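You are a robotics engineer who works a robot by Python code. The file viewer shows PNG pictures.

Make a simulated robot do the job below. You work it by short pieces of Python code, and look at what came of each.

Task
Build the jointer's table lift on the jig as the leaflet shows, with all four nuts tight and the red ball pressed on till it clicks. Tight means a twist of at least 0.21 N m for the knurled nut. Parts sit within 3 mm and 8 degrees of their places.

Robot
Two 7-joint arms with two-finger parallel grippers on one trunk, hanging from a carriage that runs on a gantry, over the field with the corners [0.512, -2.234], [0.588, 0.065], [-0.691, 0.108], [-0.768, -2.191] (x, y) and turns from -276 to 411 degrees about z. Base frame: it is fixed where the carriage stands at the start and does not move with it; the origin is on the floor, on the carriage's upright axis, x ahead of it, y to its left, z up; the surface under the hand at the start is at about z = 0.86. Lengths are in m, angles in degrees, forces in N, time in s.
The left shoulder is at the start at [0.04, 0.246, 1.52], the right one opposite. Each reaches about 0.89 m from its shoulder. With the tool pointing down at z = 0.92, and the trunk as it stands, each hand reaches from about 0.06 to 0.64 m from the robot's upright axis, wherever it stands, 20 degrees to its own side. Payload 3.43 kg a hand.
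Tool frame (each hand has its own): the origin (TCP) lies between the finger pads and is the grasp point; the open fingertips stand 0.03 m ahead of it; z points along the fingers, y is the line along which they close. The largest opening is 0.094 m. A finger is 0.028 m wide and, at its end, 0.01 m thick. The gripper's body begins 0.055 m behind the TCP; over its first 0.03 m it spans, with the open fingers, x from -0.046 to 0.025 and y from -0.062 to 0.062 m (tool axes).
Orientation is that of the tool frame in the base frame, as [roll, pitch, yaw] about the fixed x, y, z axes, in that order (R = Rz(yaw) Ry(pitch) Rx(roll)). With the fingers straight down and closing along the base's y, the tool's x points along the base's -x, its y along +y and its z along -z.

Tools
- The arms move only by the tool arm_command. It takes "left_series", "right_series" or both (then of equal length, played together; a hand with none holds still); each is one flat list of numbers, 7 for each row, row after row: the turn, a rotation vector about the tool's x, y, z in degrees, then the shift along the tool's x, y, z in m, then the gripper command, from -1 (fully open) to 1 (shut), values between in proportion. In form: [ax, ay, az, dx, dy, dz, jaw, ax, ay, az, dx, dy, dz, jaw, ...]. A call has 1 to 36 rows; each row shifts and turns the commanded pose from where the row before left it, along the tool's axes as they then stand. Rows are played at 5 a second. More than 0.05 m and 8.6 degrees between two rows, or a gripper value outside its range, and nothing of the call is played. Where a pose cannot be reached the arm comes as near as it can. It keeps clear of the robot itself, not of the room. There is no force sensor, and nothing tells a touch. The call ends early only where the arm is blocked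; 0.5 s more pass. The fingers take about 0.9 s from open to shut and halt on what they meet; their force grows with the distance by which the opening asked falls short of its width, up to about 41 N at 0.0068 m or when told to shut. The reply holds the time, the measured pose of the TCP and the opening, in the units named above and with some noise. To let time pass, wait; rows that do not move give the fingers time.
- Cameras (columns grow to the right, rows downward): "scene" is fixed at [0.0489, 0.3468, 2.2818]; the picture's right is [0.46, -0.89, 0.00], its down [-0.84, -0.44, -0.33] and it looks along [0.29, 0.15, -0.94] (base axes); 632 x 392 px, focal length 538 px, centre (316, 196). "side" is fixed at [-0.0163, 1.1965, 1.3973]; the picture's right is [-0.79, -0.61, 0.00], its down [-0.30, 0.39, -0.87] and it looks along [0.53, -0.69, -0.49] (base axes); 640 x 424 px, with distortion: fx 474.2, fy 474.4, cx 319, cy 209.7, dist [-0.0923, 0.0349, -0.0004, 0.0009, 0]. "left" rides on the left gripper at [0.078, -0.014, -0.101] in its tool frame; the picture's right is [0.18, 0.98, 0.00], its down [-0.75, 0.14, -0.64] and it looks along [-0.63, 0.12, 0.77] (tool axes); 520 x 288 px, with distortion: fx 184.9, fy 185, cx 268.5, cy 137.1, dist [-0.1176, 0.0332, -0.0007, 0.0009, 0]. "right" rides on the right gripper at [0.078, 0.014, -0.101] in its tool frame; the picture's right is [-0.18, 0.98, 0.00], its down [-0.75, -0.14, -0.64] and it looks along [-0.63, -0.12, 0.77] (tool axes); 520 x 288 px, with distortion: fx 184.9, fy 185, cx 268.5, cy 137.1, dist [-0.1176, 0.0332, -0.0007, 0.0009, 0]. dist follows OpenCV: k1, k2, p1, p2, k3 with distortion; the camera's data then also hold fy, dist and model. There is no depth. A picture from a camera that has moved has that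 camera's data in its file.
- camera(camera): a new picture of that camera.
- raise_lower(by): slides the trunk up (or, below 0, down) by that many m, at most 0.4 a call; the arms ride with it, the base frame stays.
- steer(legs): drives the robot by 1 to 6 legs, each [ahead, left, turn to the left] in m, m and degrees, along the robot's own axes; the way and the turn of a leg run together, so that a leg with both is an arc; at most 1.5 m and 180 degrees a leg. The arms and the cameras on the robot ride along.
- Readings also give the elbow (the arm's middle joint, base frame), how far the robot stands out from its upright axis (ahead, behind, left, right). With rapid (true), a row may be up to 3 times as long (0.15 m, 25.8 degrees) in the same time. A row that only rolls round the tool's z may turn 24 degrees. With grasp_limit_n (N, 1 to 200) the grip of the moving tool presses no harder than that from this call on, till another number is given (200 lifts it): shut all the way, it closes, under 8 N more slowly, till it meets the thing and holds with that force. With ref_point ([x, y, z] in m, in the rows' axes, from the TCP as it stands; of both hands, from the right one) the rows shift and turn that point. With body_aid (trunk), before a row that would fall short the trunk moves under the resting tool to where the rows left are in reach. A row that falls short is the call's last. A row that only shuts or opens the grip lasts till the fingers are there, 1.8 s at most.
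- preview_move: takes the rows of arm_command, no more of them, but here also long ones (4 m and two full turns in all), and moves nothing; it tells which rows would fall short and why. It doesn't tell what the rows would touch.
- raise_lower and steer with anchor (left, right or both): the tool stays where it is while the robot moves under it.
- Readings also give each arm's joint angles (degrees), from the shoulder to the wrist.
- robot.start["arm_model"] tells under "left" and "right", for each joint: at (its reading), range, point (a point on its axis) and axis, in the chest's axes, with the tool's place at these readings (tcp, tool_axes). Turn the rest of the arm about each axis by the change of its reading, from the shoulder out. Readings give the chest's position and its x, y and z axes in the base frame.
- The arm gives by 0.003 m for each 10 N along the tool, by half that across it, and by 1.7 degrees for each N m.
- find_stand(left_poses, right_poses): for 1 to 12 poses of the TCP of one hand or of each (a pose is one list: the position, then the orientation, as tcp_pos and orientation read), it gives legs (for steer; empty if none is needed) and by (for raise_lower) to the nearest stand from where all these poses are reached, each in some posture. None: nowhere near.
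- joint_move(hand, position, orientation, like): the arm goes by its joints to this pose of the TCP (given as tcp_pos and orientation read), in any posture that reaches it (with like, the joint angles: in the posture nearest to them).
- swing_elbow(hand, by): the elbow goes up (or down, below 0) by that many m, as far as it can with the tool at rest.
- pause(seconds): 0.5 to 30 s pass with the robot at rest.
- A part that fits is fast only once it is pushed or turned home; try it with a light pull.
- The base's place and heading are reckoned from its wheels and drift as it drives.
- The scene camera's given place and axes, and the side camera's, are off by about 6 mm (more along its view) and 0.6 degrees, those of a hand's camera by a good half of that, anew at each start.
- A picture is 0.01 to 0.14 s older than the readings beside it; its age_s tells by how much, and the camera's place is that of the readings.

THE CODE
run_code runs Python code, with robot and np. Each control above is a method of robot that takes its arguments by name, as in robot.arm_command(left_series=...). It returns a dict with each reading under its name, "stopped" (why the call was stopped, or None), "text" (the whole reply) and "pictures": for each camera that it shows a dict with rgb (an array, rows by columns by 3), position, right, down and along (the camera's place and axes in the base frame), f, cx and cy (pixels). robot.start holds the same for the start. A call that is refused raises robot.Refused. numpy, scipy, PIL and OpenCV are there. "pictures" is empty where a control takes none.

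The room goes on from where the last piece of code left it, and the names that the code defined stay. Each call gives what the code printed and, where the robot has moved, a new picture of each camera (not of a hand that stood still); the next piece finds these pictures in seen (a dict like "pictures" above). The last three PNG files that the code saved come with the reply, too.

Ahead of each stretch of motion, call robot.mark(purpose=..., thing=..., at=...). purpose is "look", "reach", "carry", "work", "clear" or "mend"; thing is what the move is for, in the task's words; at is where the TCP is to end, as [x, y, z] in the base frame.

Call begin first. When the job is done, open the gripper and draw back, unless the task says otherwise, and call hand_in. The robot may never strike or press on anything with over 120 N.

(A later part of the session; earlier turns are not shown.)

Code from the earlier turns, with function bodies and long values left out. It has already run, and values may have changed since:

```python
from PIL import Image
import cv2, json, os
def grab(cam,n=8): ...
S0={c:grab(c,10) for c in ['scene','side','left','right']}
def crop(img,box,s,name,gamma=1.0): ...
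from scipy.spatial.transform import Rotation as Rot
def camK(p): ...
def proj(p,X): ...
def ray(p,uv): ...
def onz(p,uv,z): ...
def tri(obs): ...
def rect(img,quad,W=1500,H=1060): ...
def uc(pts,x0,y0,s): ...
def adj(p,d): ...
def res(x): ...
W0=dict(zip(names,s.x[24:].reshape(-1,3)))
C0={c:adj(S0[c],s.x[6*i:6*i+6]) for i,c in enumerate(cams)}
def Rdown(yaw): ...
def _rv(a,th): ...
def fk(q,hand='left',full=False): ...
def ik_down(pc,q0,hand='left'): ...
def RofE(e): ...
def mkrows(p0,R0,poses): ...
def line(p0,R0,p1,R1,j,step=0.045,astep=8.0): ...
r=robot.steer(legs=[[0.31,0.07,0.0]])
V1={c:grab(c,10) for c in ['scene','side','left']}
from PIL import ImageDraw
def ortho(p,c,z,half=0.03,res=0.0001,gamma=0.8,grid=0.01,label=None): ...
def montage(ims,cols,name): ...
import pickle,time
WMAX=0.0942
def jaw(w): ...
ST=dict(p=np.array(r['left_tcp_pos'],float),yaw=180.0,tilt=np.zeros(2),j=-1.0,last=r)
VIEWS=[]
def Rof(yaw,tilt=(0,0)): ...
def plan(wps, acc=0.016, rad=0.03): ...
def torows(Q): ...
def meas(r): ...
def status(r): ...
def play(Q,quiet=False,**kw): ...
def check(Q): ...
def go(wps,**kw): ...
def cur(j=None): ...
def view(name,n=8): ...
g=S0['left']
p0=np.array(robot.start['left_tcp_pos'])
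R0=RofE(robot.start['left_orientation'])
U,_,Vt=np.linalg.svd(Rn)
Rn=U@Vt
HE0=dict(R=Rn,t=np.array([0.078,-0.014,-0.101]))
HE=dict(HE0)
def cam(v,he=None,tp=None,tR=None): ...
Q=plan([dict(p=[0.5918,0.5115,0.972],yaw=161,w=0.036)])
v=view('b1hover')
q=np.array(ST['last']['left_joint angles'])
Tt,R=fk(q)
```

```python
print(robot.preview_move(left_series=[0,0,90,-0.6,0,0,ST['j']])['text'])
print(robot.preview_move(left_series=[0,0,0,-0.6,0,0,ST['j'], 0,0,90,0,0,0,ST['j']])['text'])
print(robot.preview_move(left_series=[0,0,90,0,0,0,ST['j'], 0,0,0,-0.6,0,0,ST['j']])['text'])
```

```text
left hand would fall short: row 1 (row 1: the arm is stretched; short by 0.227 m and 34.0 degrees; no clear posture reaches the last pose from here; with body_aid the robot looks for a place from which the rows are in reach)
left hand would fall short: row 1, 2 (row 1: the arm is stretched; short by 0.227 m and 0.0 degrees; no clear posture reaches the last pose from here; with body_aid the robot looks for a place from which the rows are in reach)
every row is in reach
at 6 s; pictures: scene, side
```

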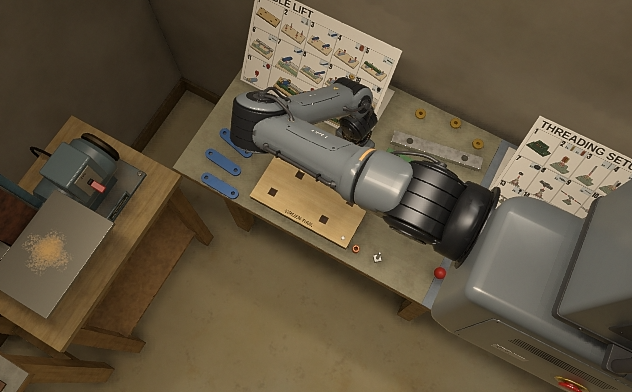

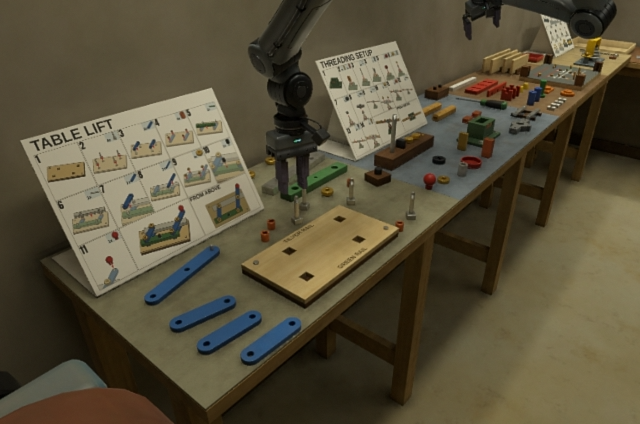

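```python
def zoom(img,c,half,s,gamma=0.8):
    hx,hy=(half,half) if np.isscalar(half) else half
    x0,y0=int(round(c[0]-hx)),int(round(c[1]-hy))
    xs=x0+(np.arange(int(2*hx*s))+.5)/s-.5; ys=y0+(np.arange(int(2*hy*s))+.5)/s-.5
    U,V_=np.meshgrid(xs,ys); a=cv2.remap(np.asarray(img,np.float32),U.astype(np.float32),V_.astype(np.float32),cv2.INTER_LANCZOS4)
    im=Image.fromarray((255*(np.clip(a,0,255)/255)**gamma).astype(np.uint8)); im.info['o']=(x0,y0,s); return im
v=VIEWS[-1]
montage([zoom(v['rgb'],c,30,8) for c in [(120,65),(266,80),(330,80),(160,110),(425,95),(30,95)]],3,'a.png')
montage([zoom(S0['side']['rgb'],c,20,12) for c in [(412,206),(297,210),(429,181),(378,174),(327,191),(268,232)]],3,'b.png')
```

```text
at 6 s; pictures: a.png, b.png
```

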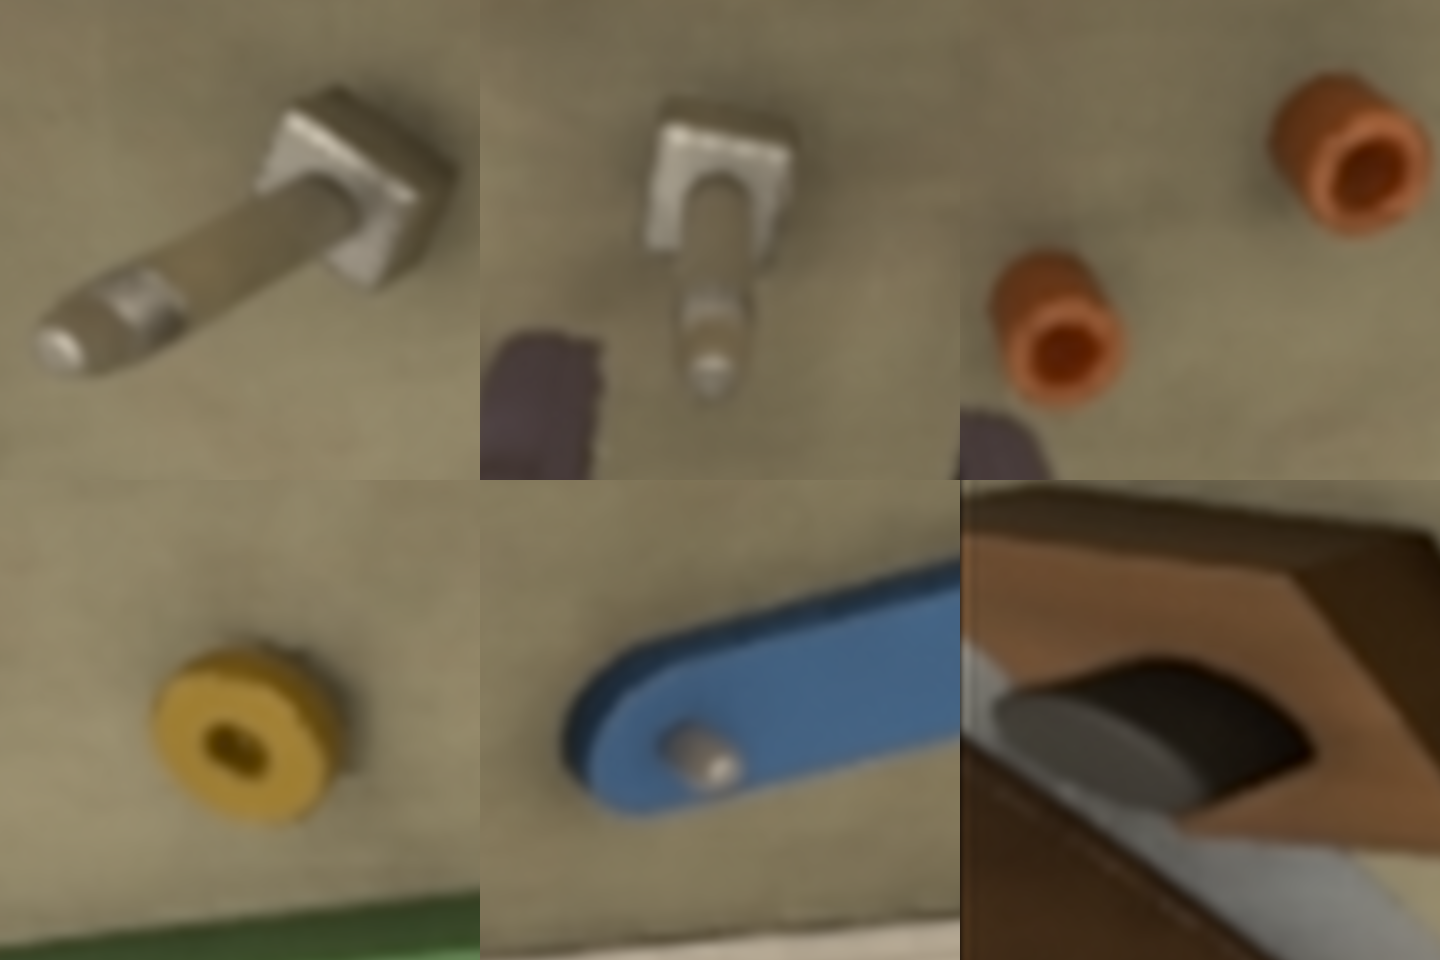

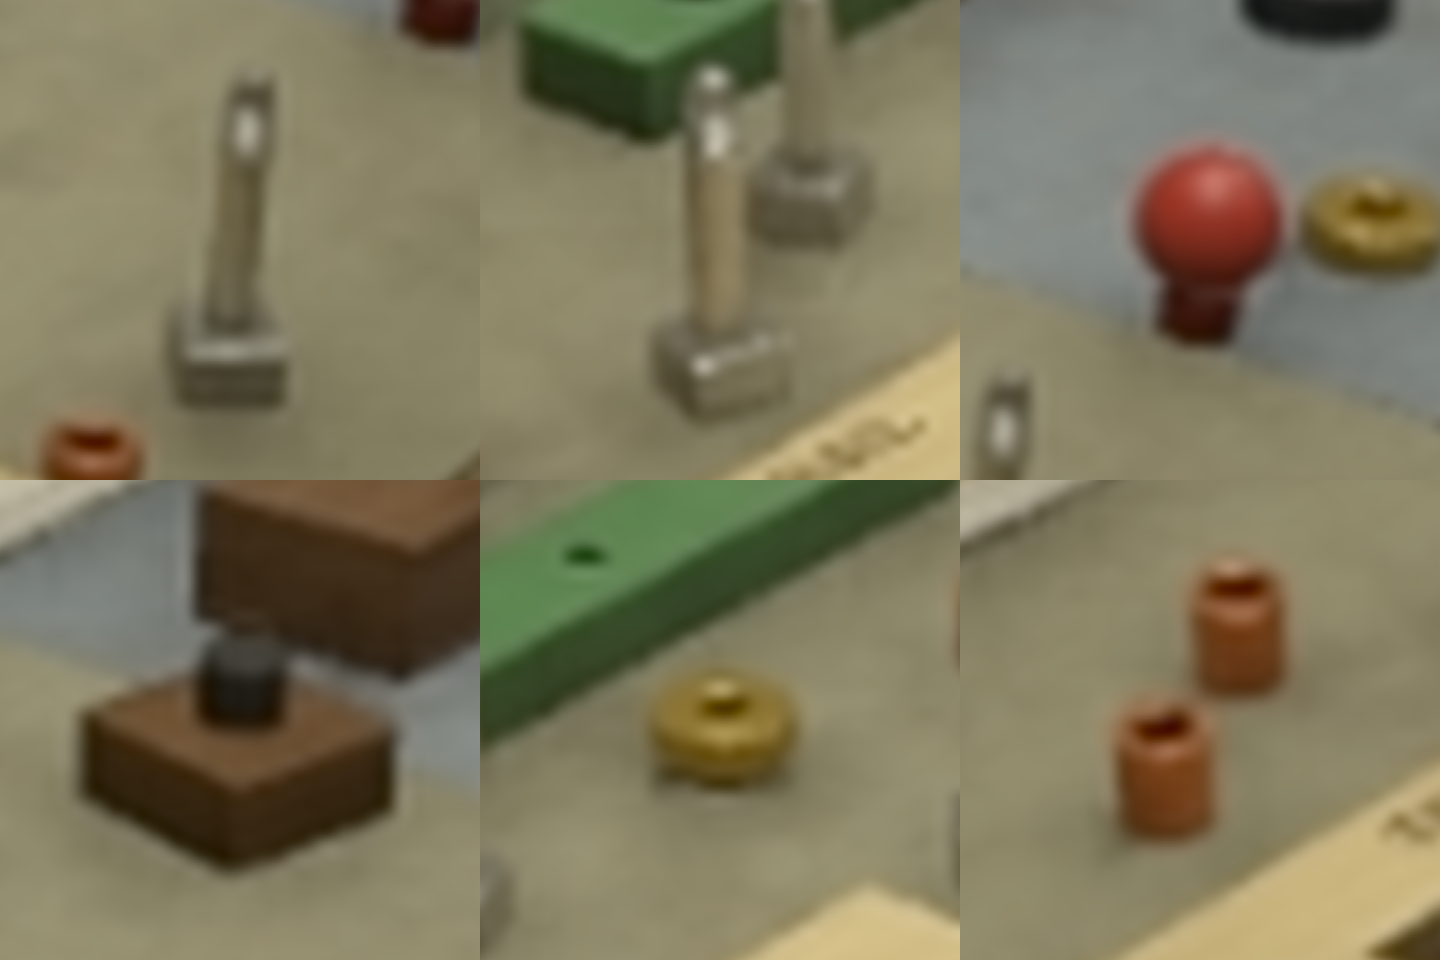

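```python
src = r'''
from scipy.ndimage import map_coordinates, gaussian_filter1d
PV={};PR={}
def par(k,v,s): PV[k]=float(v); PR[k]=(float(v),float(s))
def rz(a): c,s=np.cos(a),np.sin(a); return np.array([[c,-s,0],[s,c,0],[0,0,1.]])
def seg(a,b,n,m=0.12):
    a=np.array(a,float);b=np.array(b,float); t=np.linspace(m,1-m,n)[:,None]; return a+(b-a)*t,np.tile((b-a)/np.linalg.norm(b-a),(n,1))
def circ(x,y,z,r,n=24,a0=0,a1=2*np.pi):
    a=a0+(np.arange(n)+.5)/n*(a1-a0); return np.c_[x+r*np.cos(a),y+r*np.sin(a),np.full(n,z)],np.c_[-np.sin(a),np.cos(a),np.zeros(n)]
def rectc(x,y,z,lx,ly,nx,ny,m=0.12):
    c=[(x-lx/2,y-ly/2,z),(x+lx/2,y-ly/2,z),(x+lx/2,y+ly/2,z),(x-lx/2,y+ly/2,z)]
    s=[seg(c[i],c[(i+1)%4],nx if i%2==0 else ny,m) for i in range(4)]
    return np.vstack([a for a,b in s]),np.vstack([b for a,b in s])
def sil(x,y,z0,z1,r,c,n=6,r1=None):
    d=np.array([c[0]-x,c[1]-y]);D=np.linalg.norm(d);a=np.arctan2(d[1],d[0]);b=np.arccos(min(r/D,1)); r1=r if r1 is None else r1
    s=[seg((x+r*np.cos(a+k*b),y+r*np.sin(a+k*b),z0),(x+r1*np.cos(a+k*b),y+r1*np.sin(a+k*b),z1),n) for k in(-1,1)]
    return np.vstack([a for a,b in s]),np.vstack([b for a,b in s])
def near(x,y,z,r,c,n=10,span=1.2,far=False):
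    a=np.arctan2(c[1]-y,c[0]-x)+(np.pi if far else 0); return circ(x,y,z,r,n,a-span,a+span)
def sph(o,r,c,n=36):
    o=np.array(o,float);d=o-c;D=np.linalg.norm(d);d=d/D;e1=np.cross(d,[0,0,1.]);e1/=np.linalg.norm(e1);e2=np.cross(d,e1)
    a=np.arange(n)/n*2*np.pi; rr=r*np.sqrt(1-r*r/D/D)
    return o-d*r*r/D+rr*(np.outer(np.cos(a),e1)+np.outer(np.sin(a),e2)),-np.outer(np.sin(a),e1)+np.outer(np.cos(a),e2)
def pk(P,k): # pocket in jig frame
    sx={'F':-1,'B':1}[k[0]];sy={'L':1,'R':-1}[k[1]]
    return np.array([P['J.cx']+sx*P['J.dx']/2,P['J.cy']+sy*P['J.dy']/2-sx*P['J.sk']/2])
def curves(t,P,c):
    o={}
    if t=='jig':
        o['out']=rectc(0,0,0,P['J.w'],P['J.l'],24,44,0.03)
        for k in('FL','FR','BL','BR'): o['p'+k]=rectc(*pk(P,k),0,P['J.p'],P['J.p'],6,6,0.17)
    if t=='bolt':
        o['head']=rectc(0,0,P['B.h'],P['B.w'],P['B.w'],7,7,0.13)
        o['root']=near(0,0,P['B.h'],P['B.r'],c,8,1.5)
        o['tip']=circ(0,0,P['B.l'],P['B.tr'],10)
    if t in('link','lever'):
        a,b=(-P['L.s']/2,P['L.s']/2) if t=='link' else (-P['L.s']/2,P['L.e']); r=P['L.w']/2; z=P['L.t']
        s=[seg((a,-r,z),(b,-r,z),16,0.02),seg((b,r,z),(a,r,z),16,0.02),circ(a,0,z,r,12,np.pi/2,1.5*np.pi),circ(b,0,z,r,12,-np.pi/2,np.pi/2)]
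        o['out']=(np.vstack([x for x,y in s]),np.vstack([y for x,y in s]))
        o['hA']=circ(-P['L.s']/2,0,z,P['L.r'],16);o['hB']=circ(P['L.s']/2,0,z,P['L.r'],16)
    if t=='bush':
        o['hole']=circ(0,0,P['U.h'],P['U.ri'],16); o['sil']=sil(0,0,0.001,P['U.h']-0.002,P['U.r'],c,4)
        o['top']=near(0,0,P['U.h']-0.001,P['U.r']-0.0003,c,10,1.4,True); o['bot']=near(0,0,0.0005,P['U.r']-0.0003,c,8,1.2)
    if t in('green','silver'):
        o['out']=rectc(0,0,P['R.t'],P['R.l'+t[0]],P['R.w'],36,6,0.04)
        o['hA']=circ(-P['J.dy']/2,0,P['R.t'],P['R.r'],20);o['hB']=circ(P['J.dy']/2,0,P['R.t'],P['R.r'],20)
        if t=='green': o['hC']=circ(0,0,P['R.t'],P['R.rc'],12)
    if t=='nut':
        o['hole']=circ(0,0,P['N.h'],P['N.ri'],14); o['top']=circ(0,0,P['N.h'],P['N.r'],28)
    if t=='pin':
        o['top']=circ(0,0,P['K.h'],P['K.r'],20); o['sil']=sil(0,0,0,P['K.h'],P['K.r'],c,5); o['bot']=near(0,0,0,P['K.r'],c,10,1.3)
    if t=='ball':
        o['sph']=sph((0,0,0),P['S.r'],c)
    return o
def poly(r,n=12,x=0,y=0): a=np.arange(n)/n*2*np.pi; return np.c_[x+r*np.cos(a),y+r*np.sin(a)]
def box2(lx,ly,x=0,y=0): return np.array([[x-lx/2,y-ly/2],[x+lx/2,y-ly/2],[x+lx/2,y+ly/2],[x-lx/2,y+ly/2]])
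def solids(t,P):
    if t=='jig': return [(box2(P['J.w'],P['J.l']),-0.017,0)]
    if t=='bolt': return [(box2(P['B.w'],P['B.w']),0,P['B.h']),(poly(P['B.r']),P['B.h'],P['B.l']-0.001)]
    if t in('link','lever'):
        a,b=(-P['L.s']/2,P['L.s']/2) if t=='link' else (-P['L.s']/2,P['L.e']); return [(np.vstack([poly(P['L.w']/2,x=a),poly(P['L.w']/2,x=b)]),0,P['L.t'])]
    if t=='bush': return [(poly(P['U.r']),0,P['U.h'])]
    if t in('green','silver'): return [(box2(P['R.l'+t[0]],P['R.w']),0,P['R.t'])]
    if t=='nut': return [(poly(P['N.r']),0,P['N.h'])]
    if t=='pin': return [(poly(P['K.r']),0,P['K.h'])]
    if t=='ball': return [(poly(P['S.r']),-P['S.r'],P['S.r']*0.8)]
INST={}
def inst(name,t,x,y,z,a=0,zref=None,held=False,s=0.004,sz=None,sa=5,st=None):
    INST[name]=dict(t=t,zref=zref,held=held)
    par(name+'.x',x,s);par(name+'.y',y,s);par(name+'.z',z,sz if sz is not None else (1e-6 if zref else s));par(name+'.a',np.radians(a),np.radians(sa) if t not in('bush','nut','pin','ball') else 1e-6)
    st=st if st is not None else 1e-5
    par(name+'.u',0,np.radians(st));par(name+'.v',0,np.radians(st))
FL=np.diag([1.,-1,-1])
def vtool(v,P):
    k=v['id']; return v['tp']+[P[k+'.x'],P[k+'.y'],P[k+'.z']],Rot.from_rotvec([P[k+'.u'],P[k+'.v'],P[k+'.a']]).as_matrix()@v['tR']
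def vcam(v,P=None):
    P=P or PV; q=dict(v['given']); q['rgb']=v['rgb']; k=v['id']
    if v.get('fixed'):
        return adj(q,np.array([P[k+'.'+c] for c in 'uvaxyz']))
    tp,tR=vtool(v,P); Rh=HE0['R']@Rot.from_rotvec([P['he.u'],P['he.v'],P['he.a']]).as_matrix().T; t=HE0['t']+[P['he.x'],P['he.y'],P['he.z']]
    q['right'],q['down'],q['along']=Rh@tR.T; q['position']=tp+tR@t; q['f']=q['f']*(1+P['he.f']); q['fy']=q['fy']*(1+P['he.f']); return q
def ipose(n,P=None,v=None,tool=None):
    P=P or PV; I=INST[n]; R=Rot.from_rotvec([P[n+'.u'],P[n+'.v'],0]).as_matrix()@rz(P[n+'.a']); t=np.array([P[n+'.x'],P[n+'.y'],P[n+'.z']+sum(P[z] for z in (I['zref'] or []))])
    if I['held']:
        tp,tR=tool if tool is not None else vtool(v,P); M=tR@FL; return tp+M@t,M@R
    return t,R
def reg(v,objs,sp=0.0006,sa=0.12):
    v['id']=v.get('id') or 'v%d'%len({k.split('.')[0] for k in PV if k[0]=='v' and k[1].isdigit()})
    if v['id']+'.x' not in PV:
        for c in 'xyz': par(v['id']+'.'+c,0,sp)
        for c in 'uva': par(v['id']+'.'+c,0,np.radians(sa))
    v['objs']=list(objs); v.setdefault('skip',set()); return v
def hullmask(q,X,m,val=1,S=1):
    K,d,R,c=camK(q); Y=(X-c)@R.T
    if (Y[:,2]<0.01).any() or (np.abs(Y[:,:2]/Y[:,2:]).max()>3): return
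    cv2.fillConvexPoly(m,cv2.convexHull(np.round(proj(q,X)*8).astype(np.int32)),val,shift=3)
def prism(pl,z0,z1): return np.vstack([np.c_[pl,np.full(len(pl),z0)],np.c_[pl,np.full(len(pl),z1)]])
def gripsolids(w):
    o=[]
    for s in(-1,1):
        o+=[(box2(0.020,0.011,0,s*(w/2+0.005)),0.015,0.031),(box2(0.029,0.013,0,s*(w/2+0.006)),-0.055,0.020),(box2(0.029,0.021,0,s*(w/2+0.010)),-0.055,0.006)]
    return o
def hit(X,c,pl,z0,z1,pad):
    h=cv2.convexHull(pl.astype(np.float32)).reshape(-1,2).astype(float); e=np.roll(h,-1,0)-h; n=np.c_[e[:,1],-e[:,0]]; n/=np.linalg.norm(n,axis=1,keepdims=True)+1e-12
    if ((h.mean(0)-h[0])@n[0])>0: n=-n
    N=np.vstack([np.c_[n,np.zeros(len(n))],[[0,0,1],[0,0,-1]]]); b=np.r_[(n*h).sum(1)+pad,z1-1e-4,-z0]
    D=c-X; num=b-X@N.T; den=D@N.T
    with np.errstate(divide='ignore',invalid='ignore'): t=num/den
    lo=np.where(den<0,t,-np.inf).max(1); hi=np.where(den>0,t,np.inf).min(1); return (np.maximum(lo,0.004)<np.minimum(hi,1))
def samples(v,P,only=None):
    q=vcam(v,P); c=q['position']; out={}
    for n in (only or v['objs']):
        t,R=ipose(n,P,v)
        for k,(X,Tn) in curves(INST[n]['t'],P,R.T@(c-t)).items(): out[n,k]=(X@R.T+t,Tn@R.T)
    return q,out
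def visible(v,P,q,n,k,X,pad=0.0015):
    c=q['position']; ok=np.ones(len(X),bool)
    for m in v['objs']+v.get('occ',[]):
        t,R=ipose(m,P,v)
        for i,(pl,z0,z1) in enumerate(solids(INST[m]['t'],P)):
            if m==n and not(INST[m]['t']=='bolt' and i==1 and k=='head'): continue
            ok&=~hit((X-t)@R,R.T@(c-t),pl,z0,z1,pad)
    if not v.get('fixed'):
        tp,tR=vtool(v,P)
        for pl,z0,z1 in gripsolids(v['w'])+[(box2(0.074,0.14,-0.010,0),-0.12,-0.053)]:
            ok&=~hit((X-tp)@tR,tR.T@(c-tp),pl,z0,z1,0.0012)
    K,d,R,_=camK(q); Y=(X-c)@R.T; ok&=(Y[:,2]>0.02)&(np.hypot(Y[:,0],Y[:,1])<Y[:,2]*v.get('fov',1.45))
    return ok
def detect(v,rng=2.5,P=None,thr=4.0):
    P=P or PV; q,S=samples(v,P); img=np.asarray(v['rgb'],np.float32); H,W=img.shape[:2]; obs={}
    s=np.arange(-rng-1,rng+1.01,0.125)
    for (n,k),(X,Tn) in S.items():
        if (n,k) in v['skip'] or n in v['skip'] or (INST[n]['t'],k) in SKIP: continue
        ok=visible(v,P,q,n,k,X)
        if not ok.any(): continue
        uv=proj(q,X); tg=proj(q,X+Tn*1e-4)-uv; tg/=np.linalg.norm(tg,axis=1,keepdims=True)+1e-12; nm=np.c_[tg[:,1],-tg[:,0]]
        ok&=(uv[:,0]>4)&(uv[:,0]<W-5)&(uv[:,1]>3)&(uv[:,1]<H-4)
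        if v.get('mask') is not None: ok[ok]&=~v['mask'][uv[ok,1].astype(int),uv[ok,0].astype(int)]
        I=np.where(ok)[0]
        if not len(I): continue
        pr=0
        for o in(-0.5,0,0.5):
            pts=(uv[I,None]+nm[I,None]*s[None,:,None]+tg[I,None]*o).astype(np.float32)
            pr=pr+cv2.remap(img,pts[...,0],pts[...,1],cv2.INTER_LANCZOS4)/3
        g=np.linalg.norm(gaussian_filter1d(pr,2.5,axis=1,order=1,mode='nearest'),axis=2)*8
        pkk=(g[:,1:-1]>g[:,:-2])&(g[:,1:-1]>=g[:,2:])&(np.abs(s[1:-1])<=rng)
        sc=np.where(pkk,g[:,1:-1]*np.exp(-0.5*(s[1:-1]/(rng*0.6))**2),0); j=sc.argmax(1)+1; a=np.arange(len(I))
        good=(sc.max(1)>0)&(g[a,j]>thr)
        dj=0.5*(g[a,j-1]-g[a,j+1])/(g[a,j-1]-2*g[a,j]+g[a,j+1]-1e-9); off=s[j]+0.125*np.clip(dj,-1,1)
        sg=np.hypot(SIG.get((INST[n]['t'],k),0.25),2.5/np.maximum(g[a,j],1))*v.get('sig',1)
        if good.any(): obs[n,k]=(I[good],(uv[I]+nm[I]*off[:,None])[good],nm[I][good],sg[good])
    v['obs']=obs
SKIP=set();SIG={('bolt','head'):0.35,('bolt','tip'):0.5,('bolt','root'):0.4,('bush','top'):0.5,('bush','bot'):0.5,('bush','sil'):0.35,('bush','hole'):0.35,('nut','top'):0.5,('nut','hole'):0.5,('silver','out'):0.45,('silver','hA'):0.5,('silver','hB'):0.5,('link','out'):0.35,('lever','out'):0.35,('green','out'):0.35}
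def vres(v,P,only=None):
    ns=[n for n in v['objs'] if any(k[0]==n for k in v['obs']) and (only is None or n in only)]
    if not ns: return {}
    q,S=samples(v,P,ns); ks=[k for k in v['obs'] if k[0] in ns]
    uv=proj(q,np.vstack([S[k][0][v['obs'][k][0]] for k in ks])); o={};i=0
    for k in ks:
        I,m,nm,sg=v['obs'][k]; o[k]=((uv[i:i+len(I)]-m)*nm).sum(1)/sg; i+=len(I)
    return o
PRE={'jig':['J'],'bolt':['B'],'link':['L'],'lever':['L'],'bush':['U'],'green':['R','J'],'silver':['R','J'],'nut':['N'],'pin':['K'],'ball':['S']}
def solve(vs,free,iters=3,rngs=(2.5,1.5),verbose=True):
    keys=[k for k in PV if any(k==f or k.split('.')[0]==f for f in free) and PR[k][1]>2e-6]; ix={k:i for i,k in enumerate(keys)}
    for rng in rngs:
        for v in vs: detect(v,rng)
        for it in range(iters):
            A=np.diag([1/PR[k][1]**2 for k in keys]); b=np.array([(PV[k]-PR[k][0])/PR[k][1]**2 for k in keys])
            for v in vs:
                r0=vres(v,PV)
                if not r0: continue
                sl={};i=0
                for k in r0: sl[k]=slice(i,i+len(r0[k])); i+=len(r0[k])
                r=np.concatenate(list(r0.values())); w=1/(1+(r/1.5)**2)*0.3; seen_={k[0] for k in r0}; cols=[];J=[]
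                for k in keys:
                    g=k.split('.')[0]
                    if g==v['id'] or (g=='he' and not v.get('fixed')): only=seen_
                    else: only={n for n in seen_ if n==g or g in PRE[INST[n]['t']] or k in (INST[n]['zref'] or [])}
                    if not only: continue
                    x=PV[k]; PV[k]=x+1e-5; r1=vres(v,PV,only); PV[k]=x; col=np.zeros(len(r))
                    for kk in r1: col[sl[kk]]=(r1[kk]-r0[kk])/1e-5
                    cols.append(ix[k]);J.append(col)
                if not cols: continue
                J=np.array(J).T; A[np.ix_(cols,cols)]+=J.T@(J*w[:,None]); b[cols]+=J.T@(r*w)
            d=-np.linalg.solve(A,b)
            for k in keys: PV[k]+=d[ix[k]]
    SD.update(dict(zip(keys,np.sqrt(np.diag(np.linalg.inv(A))))))
    if verbose:
        for v in vs:
            r0=vres(v,PV); r=np.concatenate([r0[k]*v['obs'][k][3] for k in r0]) if r0 else np.zeros(1)
            print(v['id'],v['name'],'n',len(r),'mad px %.2f'%(1.48*np.median(np.abs(r))),'d mm',np.round([PV[v['id']+'.'+c]*1000 for c in 'xyz'],1),'deg',np.round([np.degrees(PV[v['id']+'.'+c]) for c in 'uva'],2))
SD={}
def show(*gs):
    for g in gs:
        print(g,' '.join('%s=%.2f(%.2f)'%((k.split('.')[1],)+((np.degrees(PV[k]),np.degrees(SD.get(k,0))) if k.split('.')[1] in('u','v','a') else (PV[k]*1000,SD.get(k,0)*1000))) for k in PV if k.split('.')[0]==g and PR[k][1]>2e-6))
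def overlay(v,c=None,half=None,s=3,pts=None,obs=True,gamma=0.8,model=True):
    if c is None: c,half=(260,100),(260,100)
    if isinstance(c,str): c=proj(vcam(v),ipose(c,PV,v)[0])[0]
    elif len(c)==3: c=proj(vcam(v),c)[0]
    im=zoom(v['rgb'],c,half,s,gamma); x0,y0,_=im.info['o']; d=ImageDraw.Draw(im); q,S=samples(v,PV)
    def dot(uv,col,r=1):
        for u,w in (np.atleast_2d(uv)-[x0,y0]+.5)*s-.5:
            if abs(u)<1e4 and abs(w)<1e4: d.ellipse([u-r,w-r,u+r,w+r],fill=col)
    if model:
        for (n,k),(X,Tn) in S.items():
            ok=visible(v,PV,q,n,k,X,0)
            if ok.any(): dot(proj(q,X[ok]),(0,255,255))
    if obs:
        for k,o in v.get('obs',{}).items(): dot(o[1],(255,0,0),0.6)
    if pts is not None: dot(proj(q,pts),(255,0,255),1.3)
    return im
'''
open('vis.py','w').write(src); exec(src)
for k,(a,b) in {'J.w':(.16,.002),'J.l':(.30,.002),'J.p':(.019,.002),'J.cx':(0,.004),'J.cy':(0,.004),'J.dx':(.0794,.001),'J.dy':(.160,.0005),'J.sk':(.041,.002),
 'B.h':(.009,.001),'B.w':(.018,.001),'B.r':(.0042,.001),'B.l':(.063,.003),'B.tr':(.002,.0005),'L.s':(.09,.0005),'L.e':(.135,.003),'L.w':(.025,.002),'L.t':(.006,.001),'L.r':(.005,.001),
 'U.h':(.016,.001),'U.r':(.0075,.001),'U.ri':(.005,.001),'R.t':(.015,.002),'R.lg':(.23,.005),'R.ls':(.26,.006),'R.w':(.032,.003),'R.r':(.0085,.001),'R.rc':(.0035,.001),'N.h':(.010,.002),'N.r':(.013,.002),'N.ri':(.0045,.001),'K.h':(.014,.003),'K.r':(.0085,.002),'S.r':(.014,.002),'T.z':(.860,.003)}.items(): par(k,a,b)
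for c in 'xyz': par('he.'+c,0,0.003)
for c in 'uva': par('he.'+c,0,np.radians(0.4))
par('he.f',0,0.003)
jc=np.mean([W0[k] for k in('cBL','cBR','cFL','cFR')],0); inst('jig','jig',jc[0],jc[1],0.0172,-1.7,zref=['T.z'],sz=0.002,sa=1)
for n,a in zip(('b1','b2','b3','b4'),(-19,17,37,42)): inst(n,'bolt',*W0[n][:2],0,a,zref=['T.z'])
def mid(a,b): d=W0[b]-W0[a]; return (*((W0[a]+W0[b])/2)[:2],0,np.degrees(np.arctan2(d[1],d[0])))
for n in('l1','l2','l3'): inst(n,'link',*mid(n+'a',n+'b'),zref=['T.z'])
inst('lv','lever',*mid('lvA','lvB'),zref=['T.z']); inst('gr','green',*mid('gR','gL'),zref=['T.z']); inst('sv','silver',*mid('vR','vL'),zref=['T.z'])
for n in('u1','u2','u3','u4'): inst(n,'bush',*W0[n][:2],0,zref=['T.z'])
for n in('n1','n2','n3','n4'): inst(n,'nut',*W0[n][:2],0,zref=['T.z'])
inst('pin','pin',*W0['pin'][:2],0.877); inst('ball','ball',*W0['ball'])
SCN=['jig','b1','b2','b3','b4','l1','l2','l3','lv','gr','sv','u1','u2','u3','u4','n1','n2','n3','n4','pin','ball']
vstart=dict(name='start',rgb=S0['left']['rgb'],given={k:S0['left'][k] for k in g if k not in('rgb','ims')},tp=p0,tR=R0,w=0.0942)
reg(vstart,SCN,0.003,0.3); reg(VIEWS[0],SCN); reg(VIEWS[1],SCN)
def fixedview(name,P_,objs):
    v=dict(name=name,rgb=P_['rgb'],given={k:P_[k] for k in P_ if k not in('rgb','ims')},fixed=True,id=name.split('_')[0]); return reg(v,objs,0.004,0.4)
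Cs=dict(C0['side']); vside=fixedview('side',Cs,SCN); vside['skip']={'n1'}
Cc=dict(C0['scene']); vscene=fixedview('scene',Cc,SCN)
m=np.zeros((392,632),np.uint8); cv2.fillPoly(m,[np.array([[160,250],[260,214],[315,178],[340,163],[356,168],[372,195],[374,250],[340,285],[200,330]])],1); vscene['mask']=m>0
montage([overlay(vstart,obs=False),overlay(VIEWS[0],obs=False)],1,'a.png'); overlay(VIEWS[1],obs=False).save('b.png')
```

```text
at 6 s; pictures: a.png, b.png
```

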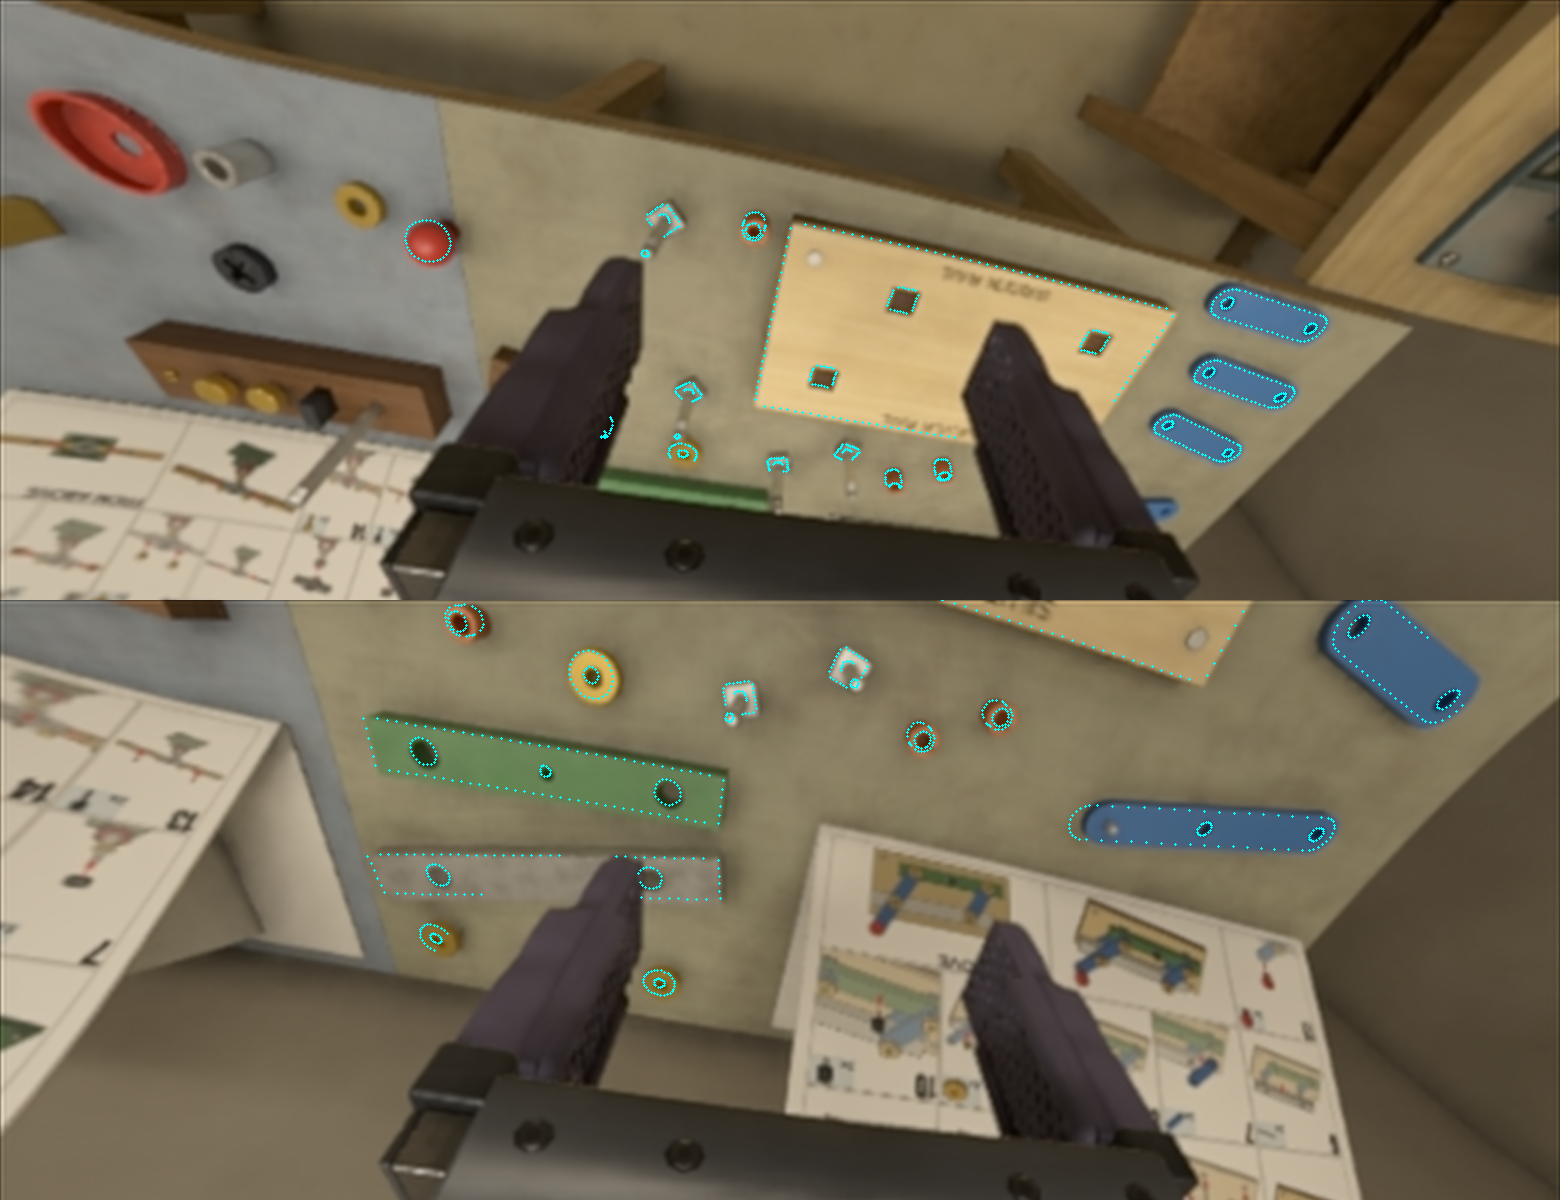

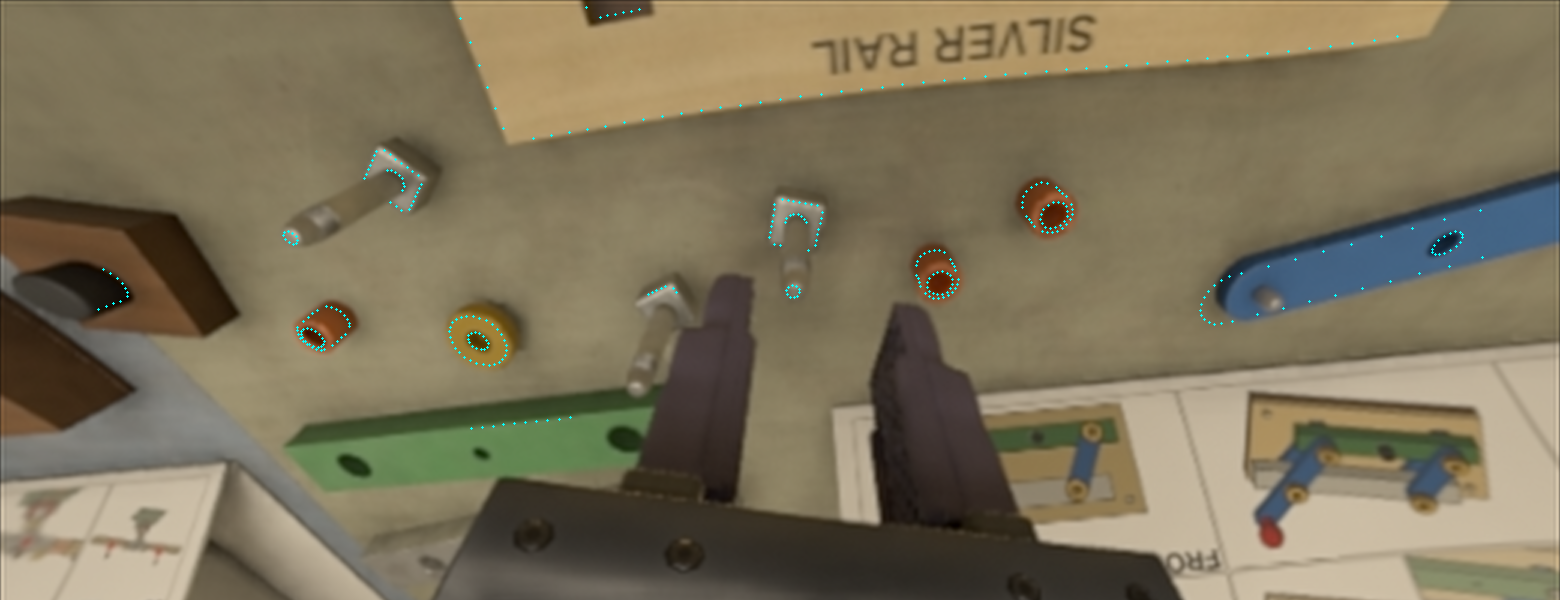

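```python
def gmask(v):
    a=cv2.GaussianBlur(np.asarray(v['rgb'],np.float32),(0,0),0.7); R_,G_,B_=a[...,0],a[...,1],a[...,2]
    q=cam(v,HE0,np.zeros(3),np.eye(3)); z=np.zeros(a.shape[:2],np.uint8)
    for pl,z0,z1 in gripsolids(v['w']): hullmask(q,prism(pl,z0,z1),z)
    z=cv2.dilate(z,np.ones((17,17),np.uint8))
    f=((R_>G_-3)&(B_>G_-5)&(a.max(2)<115)&(R_<G_*1.5+6)&(z>0)).astype(np.uint8)
    cv2.fillPoly(f,[np.array([[166,158],[385,181],[410,230],[450,288],[95,288],[130,210],[146,200]])],1)
    f=cv2.morphologyEx(f,cv2.MORPH_CLOSE,np.ones((3,3),np.uint8))
    n,lab=cv2.connectedComponents(f); f=(lab==lab[250,260]).astype(np.uint8)
    v['mask']=cv2.dilate(f,cv2.getStructuringElement(cv2.MORPH_ELLIPSE,(7,7)))>0
    v['mask'][150:,:]|=cv2.dilate(f,np.ones((9,21),np.uint8))[150:]>0
src=src.replace("""    if not v.get('fixed'):
        tp,tR=vtool(v,P)
        for pl,z0,z1 in gripsolids(v['w'])+[(box2(0.074,0.14,-0.010,0),-0.12,-0.053)]:
            ok&=~hit((X-tp)@tR,tR.T@(c-tp),pl,z0,z1,0.0012)
""","""    if v.get('mask') is not None:
        uv=proj(q,X); H,W=v['mask'].shape; ok&=~v['mask'][np.clip(uv[:,1],0,H-1).astype(int),np.clip(uv[:,0],0,W-1).astype(int)]
""")
import re
def redef(name):
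    m=re.search(r'^def %s\(.*?(?=^\S)'%name,src,re.S|re.M); exec(m.group(0),globals())
redef('visible')
for v in [vstart]+VIEWS: gmask(v)
for k,a,b in [('L.w',.028,.002),('L.e',.125,.003),('N.r',.014,.002),('U.r',.008,.001),('R.lg',.224,.005),('R.ls',.25,.006),('S.r',.015,.002)]: par(k,a,b)
t0=time.time()
ALL=['he','T','J','B','L','U','R','N','K','S']+SCN
BA=[vstart,VIEWS[0],VIEWS[1],vside,vscene]
solve(BA,ALL+[v['id'] for v in BA],iters=2,rngs=(3,2,1.5))
print(time.time()-t0); show(*ALL)
montage([overlay(VIEWS[0]),overlay(VIEWS[1])],1,'a.png'); overlay(vside,(300,250),(160,120),4.5).save('b.png')
```

```text
v0 start n 792 mad px 0.21 d mm [ 0.   0.  -0.3] deg [ 0.02 -0.01 -0.06]
v1 top n 740 mad px 0.19 d mm [-0.  -0.2 -0. ] deg [-0.03  0.01 -0.08]
v2 b1hover n 531 mad px 0.20 d mm [0.1 0.2 0.1] deg [0.02 0.   0.09]
side side n 1340 mad px 0.16 d mm [-1.9 -2.1 -0.9] deg [-0.01 -0.15  0.08]
scene scene n 1217 mad px 0.21 d mm [-0.   3.2 -2.6] deg [-0.11 -0.06 -0.02]
5.3017003536224365
he x=-0.33(1.01) y=0.19(0.92) z=-1.57(1.54) u=0.07(0.09) v=0.20(0.11) a=0.08(0.14) f=-0.03(1.78)
T z=858.57(1.57)
J w=160.76(0.30) l=300.80(0.51) p=20.40(0.17) cx=0.43(0.12) cy=-0.17(0.16) dx=80.22(0.25) dy=160.29(0.27) sk=40.22(0.26)
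B h=10.75(0.40) w=18.45(0.16) r=4.11(0.16) l=64.19(0.48) tr=2.02(0.14)
L s=89.55(0.20) e=119.98(0.39) w=29.56(0.14) t=8.17(0.40) r=5.10(0.06)
U h=17.95(0.37) r=8.40(0.11) ri=5.05(0.09)
R t=18.39(0.42) lg=229.89(0.71) ls=259.76(0.98) w=36.29(0.20) r=8.99(0.09) rc=3.92(0.16)
N h=12.33(0.51) r=14.77(0.14) ri=5.20(0.19)
K h=14.47(0.49) r=9.86(0.16)
S r=15.42(0.12)
jig x=467.40(0.81) y=572.14(0.82) z=20.37(0.37) a=-1.84(0.13)
b1 x=591.08(0.80) y=512.17(0.80) a=-19.99(1.60)
b2 x=619.37(0.81) y=451.62(0.82) a=16.78(1.68)
b3 x=547.36(0.85) y=364.08(0.84) a=38.87(1.67)
b4 x=399.70(0.91) y=339.18(0.92) a=41.39(2.42)
l1 x=383.72(1.06) y=817.23(1.00) a=86.21(0.20)
l2 x=449.13(1.09) y=844.98(0.98) a=82.63(0.22)
l3 x=517.06(1.08) y=842.84(0.96) a=75.42(0.18)
lv x=626.43(1.08) y=828.72(0.96) a=-80.01(0.17)
gr x=680.04(0.90) y=332.40(0.88) a=88.99(0.14)
sv x=757.14(0.96) y=322.59(0.97) a=98.20(0.18)
u1 x=597.34(0.84) y=607.67(0.82)
u2 x=619.70(0.82) y=564.83(0.82)
u3 x=600.99(0.93) y=289.28(0.90)
u4 x=393.99(0.91) y=400.75(0.94)
n1 x=844.25(1.07) y=409.53(1.08)
n2 x=862.76(1.18) y=307.91(1.18)
n3 x=831.88(1.19) y=225.44(1.14)
n4 x=619.59(0.87) y=362.55(0.87)
pin x=562.00(1.00) y=219.31(0.94) z=879.39(1.59)
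ball x=435.25(1.08) y=176.66(1.00) z=882.95(1.61)
at 6 s; pictures: a.png, b.png
```

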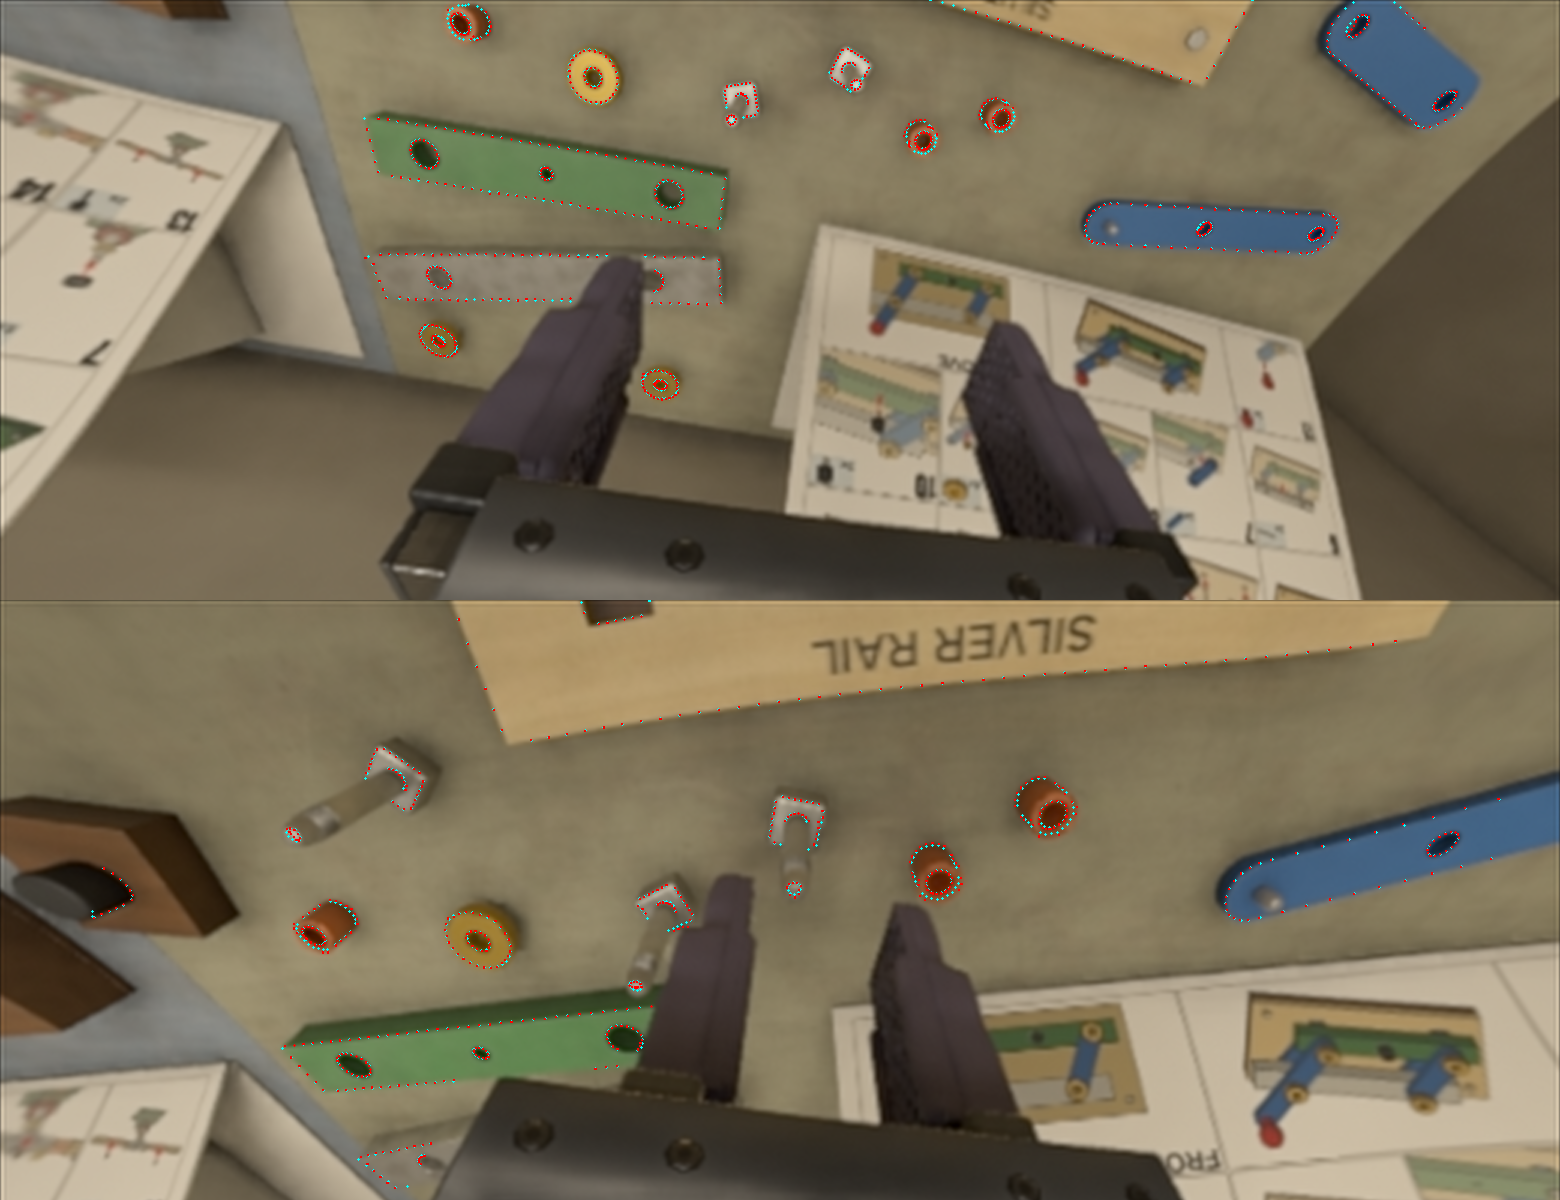

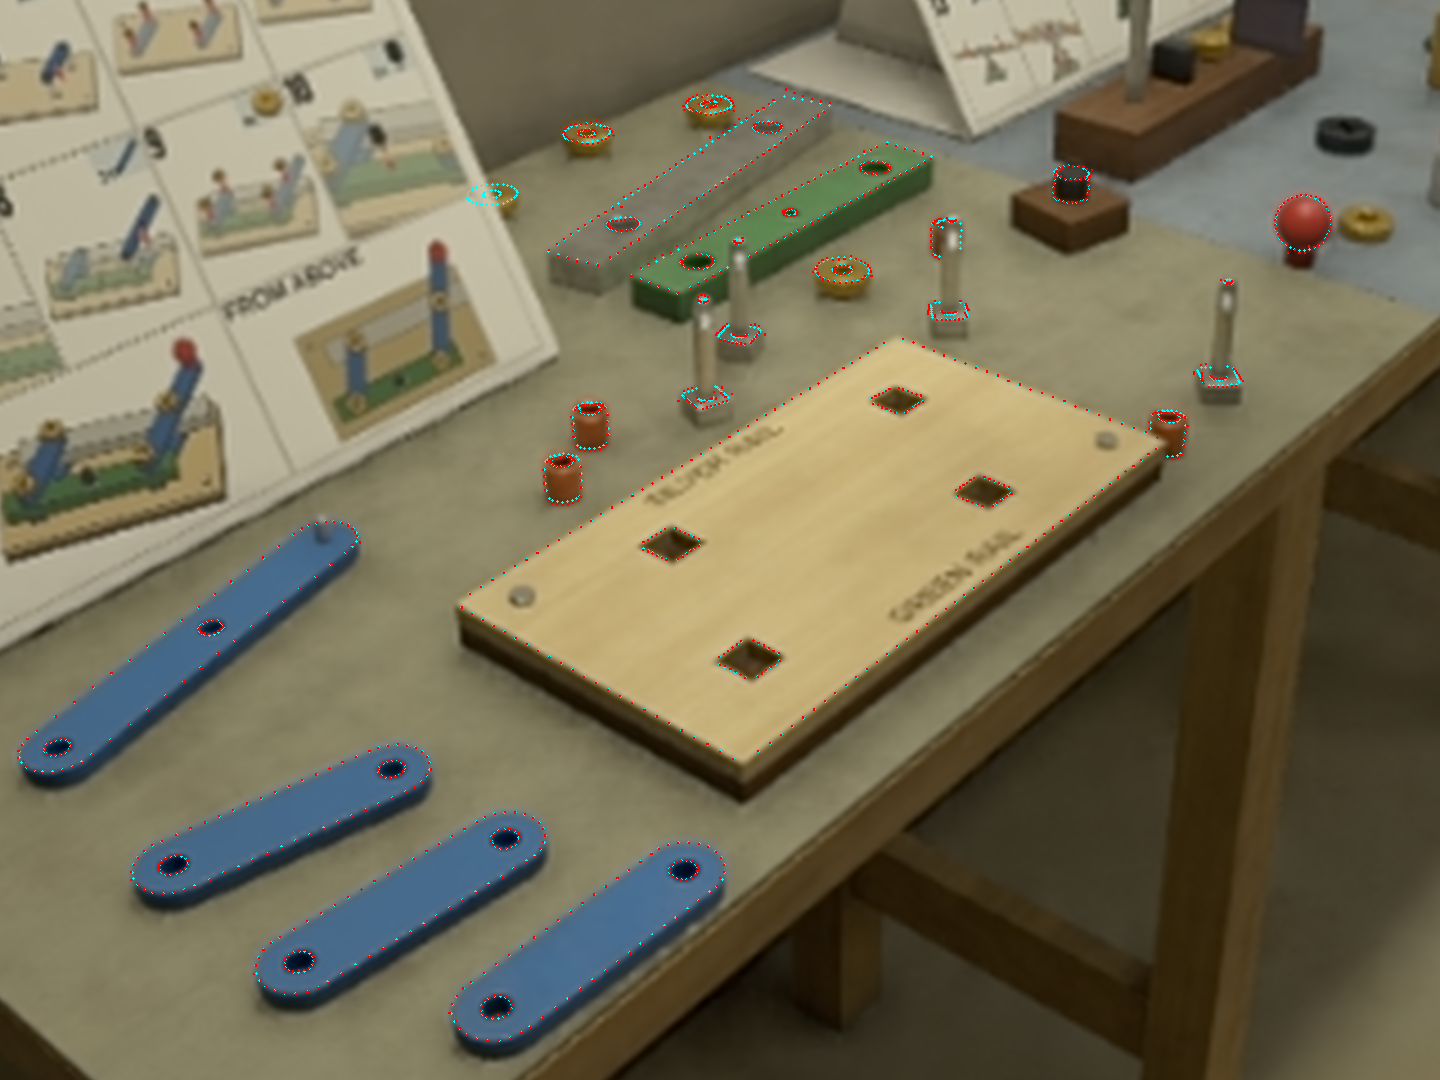

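```python
for k,a in [('J.dx',.08),('J.dy',.16),('J.sk',.04),('L.s',np.hypot(.08,.04))]: par(k,a,0.00005)
par('J.cx',0,0.0003);par('J.cy',0,0.0003)
for k,a,b in [('jig.z',.020,.0005),('L.t',.008,.0005),('R.t',.018,.0005),('U.h',.018,.0005),('B.h',.0105,.001),('N.h',.012,.001),('R.w',.036,.001),('L.w',.03,.001),('L.e',.12,.001),('R.lg',.23,.001),('R.ls',.26,.001)]: PR[k]=(a,b)
def sync():
    ST['p']=meas(ST['last'])[0].copy()
sync()
go([dict(p=[0.5911,0.5122,0.950],yaw=160,w=0.028,v=0.02),dict(z=0.910,v=0.02)])
v=view('b1pre'); gmask(v); reg(v,SCN); BA.append(v)
solve(BA,ALL+[v['id'] for v in BA],iters=2,rngs=(2.5,1.5)); show('he','T','B','b1')
overlay(v).save('a.png')
```

```text
t 7.8 cmd [0.5911 0.5122 0.91  ] yaw 160.0 | meas-cmd mm [-0.9 -1.5  0. ] deg [0.22 0.03 0.2 ] w 0.0275 q [12.6, 65.5, -57.7, 90.3, -46.3, -24.3, 76.0] chest 1.5196 
v0 start n 793 mad px 0.22 d mm [ 0.6  0.1 -0.3] deg [ 0.04 -0.04 -0.01]
v1 top n 740 mad px 0.19 d mm [ 0.  -0.2  0. ] deg [-0.01 -0.   -0.03]
v2 b1hover n 532 mad px 0.21 d mm [0.2 0.1 0.5] deg [ 0.03 -0.01  0.14]
side side n 1339 mad px 0.16 d mm [-1.1 -3.4 -1.2] deg [-0.01 -0.15  0.08]
scene scene n 1216 mad px 0.21 d mm [ 0.8  3.8 -4.2] deg [-0.14 -0.06 -0.01]
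v3 b1pre n 396 mad px 0.25 d mm [-0.2  0.1 -0.4] deg [-0.03  0.04 -0.12]
he x=-0.25(0.92) y=0.27(0.87) z=-1.53(1.51) u=0.10(0.08) v=0.21(0.10) a=0.13(0.14) f=-0.08(1.64)
T z=858.90(1.50)
B h=11.34(0.28) w=18.45(0.13) r=4.18(0.13) l=63.88(0.33) tr=1.87(0.13)
b1 x=591.06(0.78) y=512.16(0.79) a=-20.06(1.21)
at 8 s; pictures: scene, left, side, a.png
```

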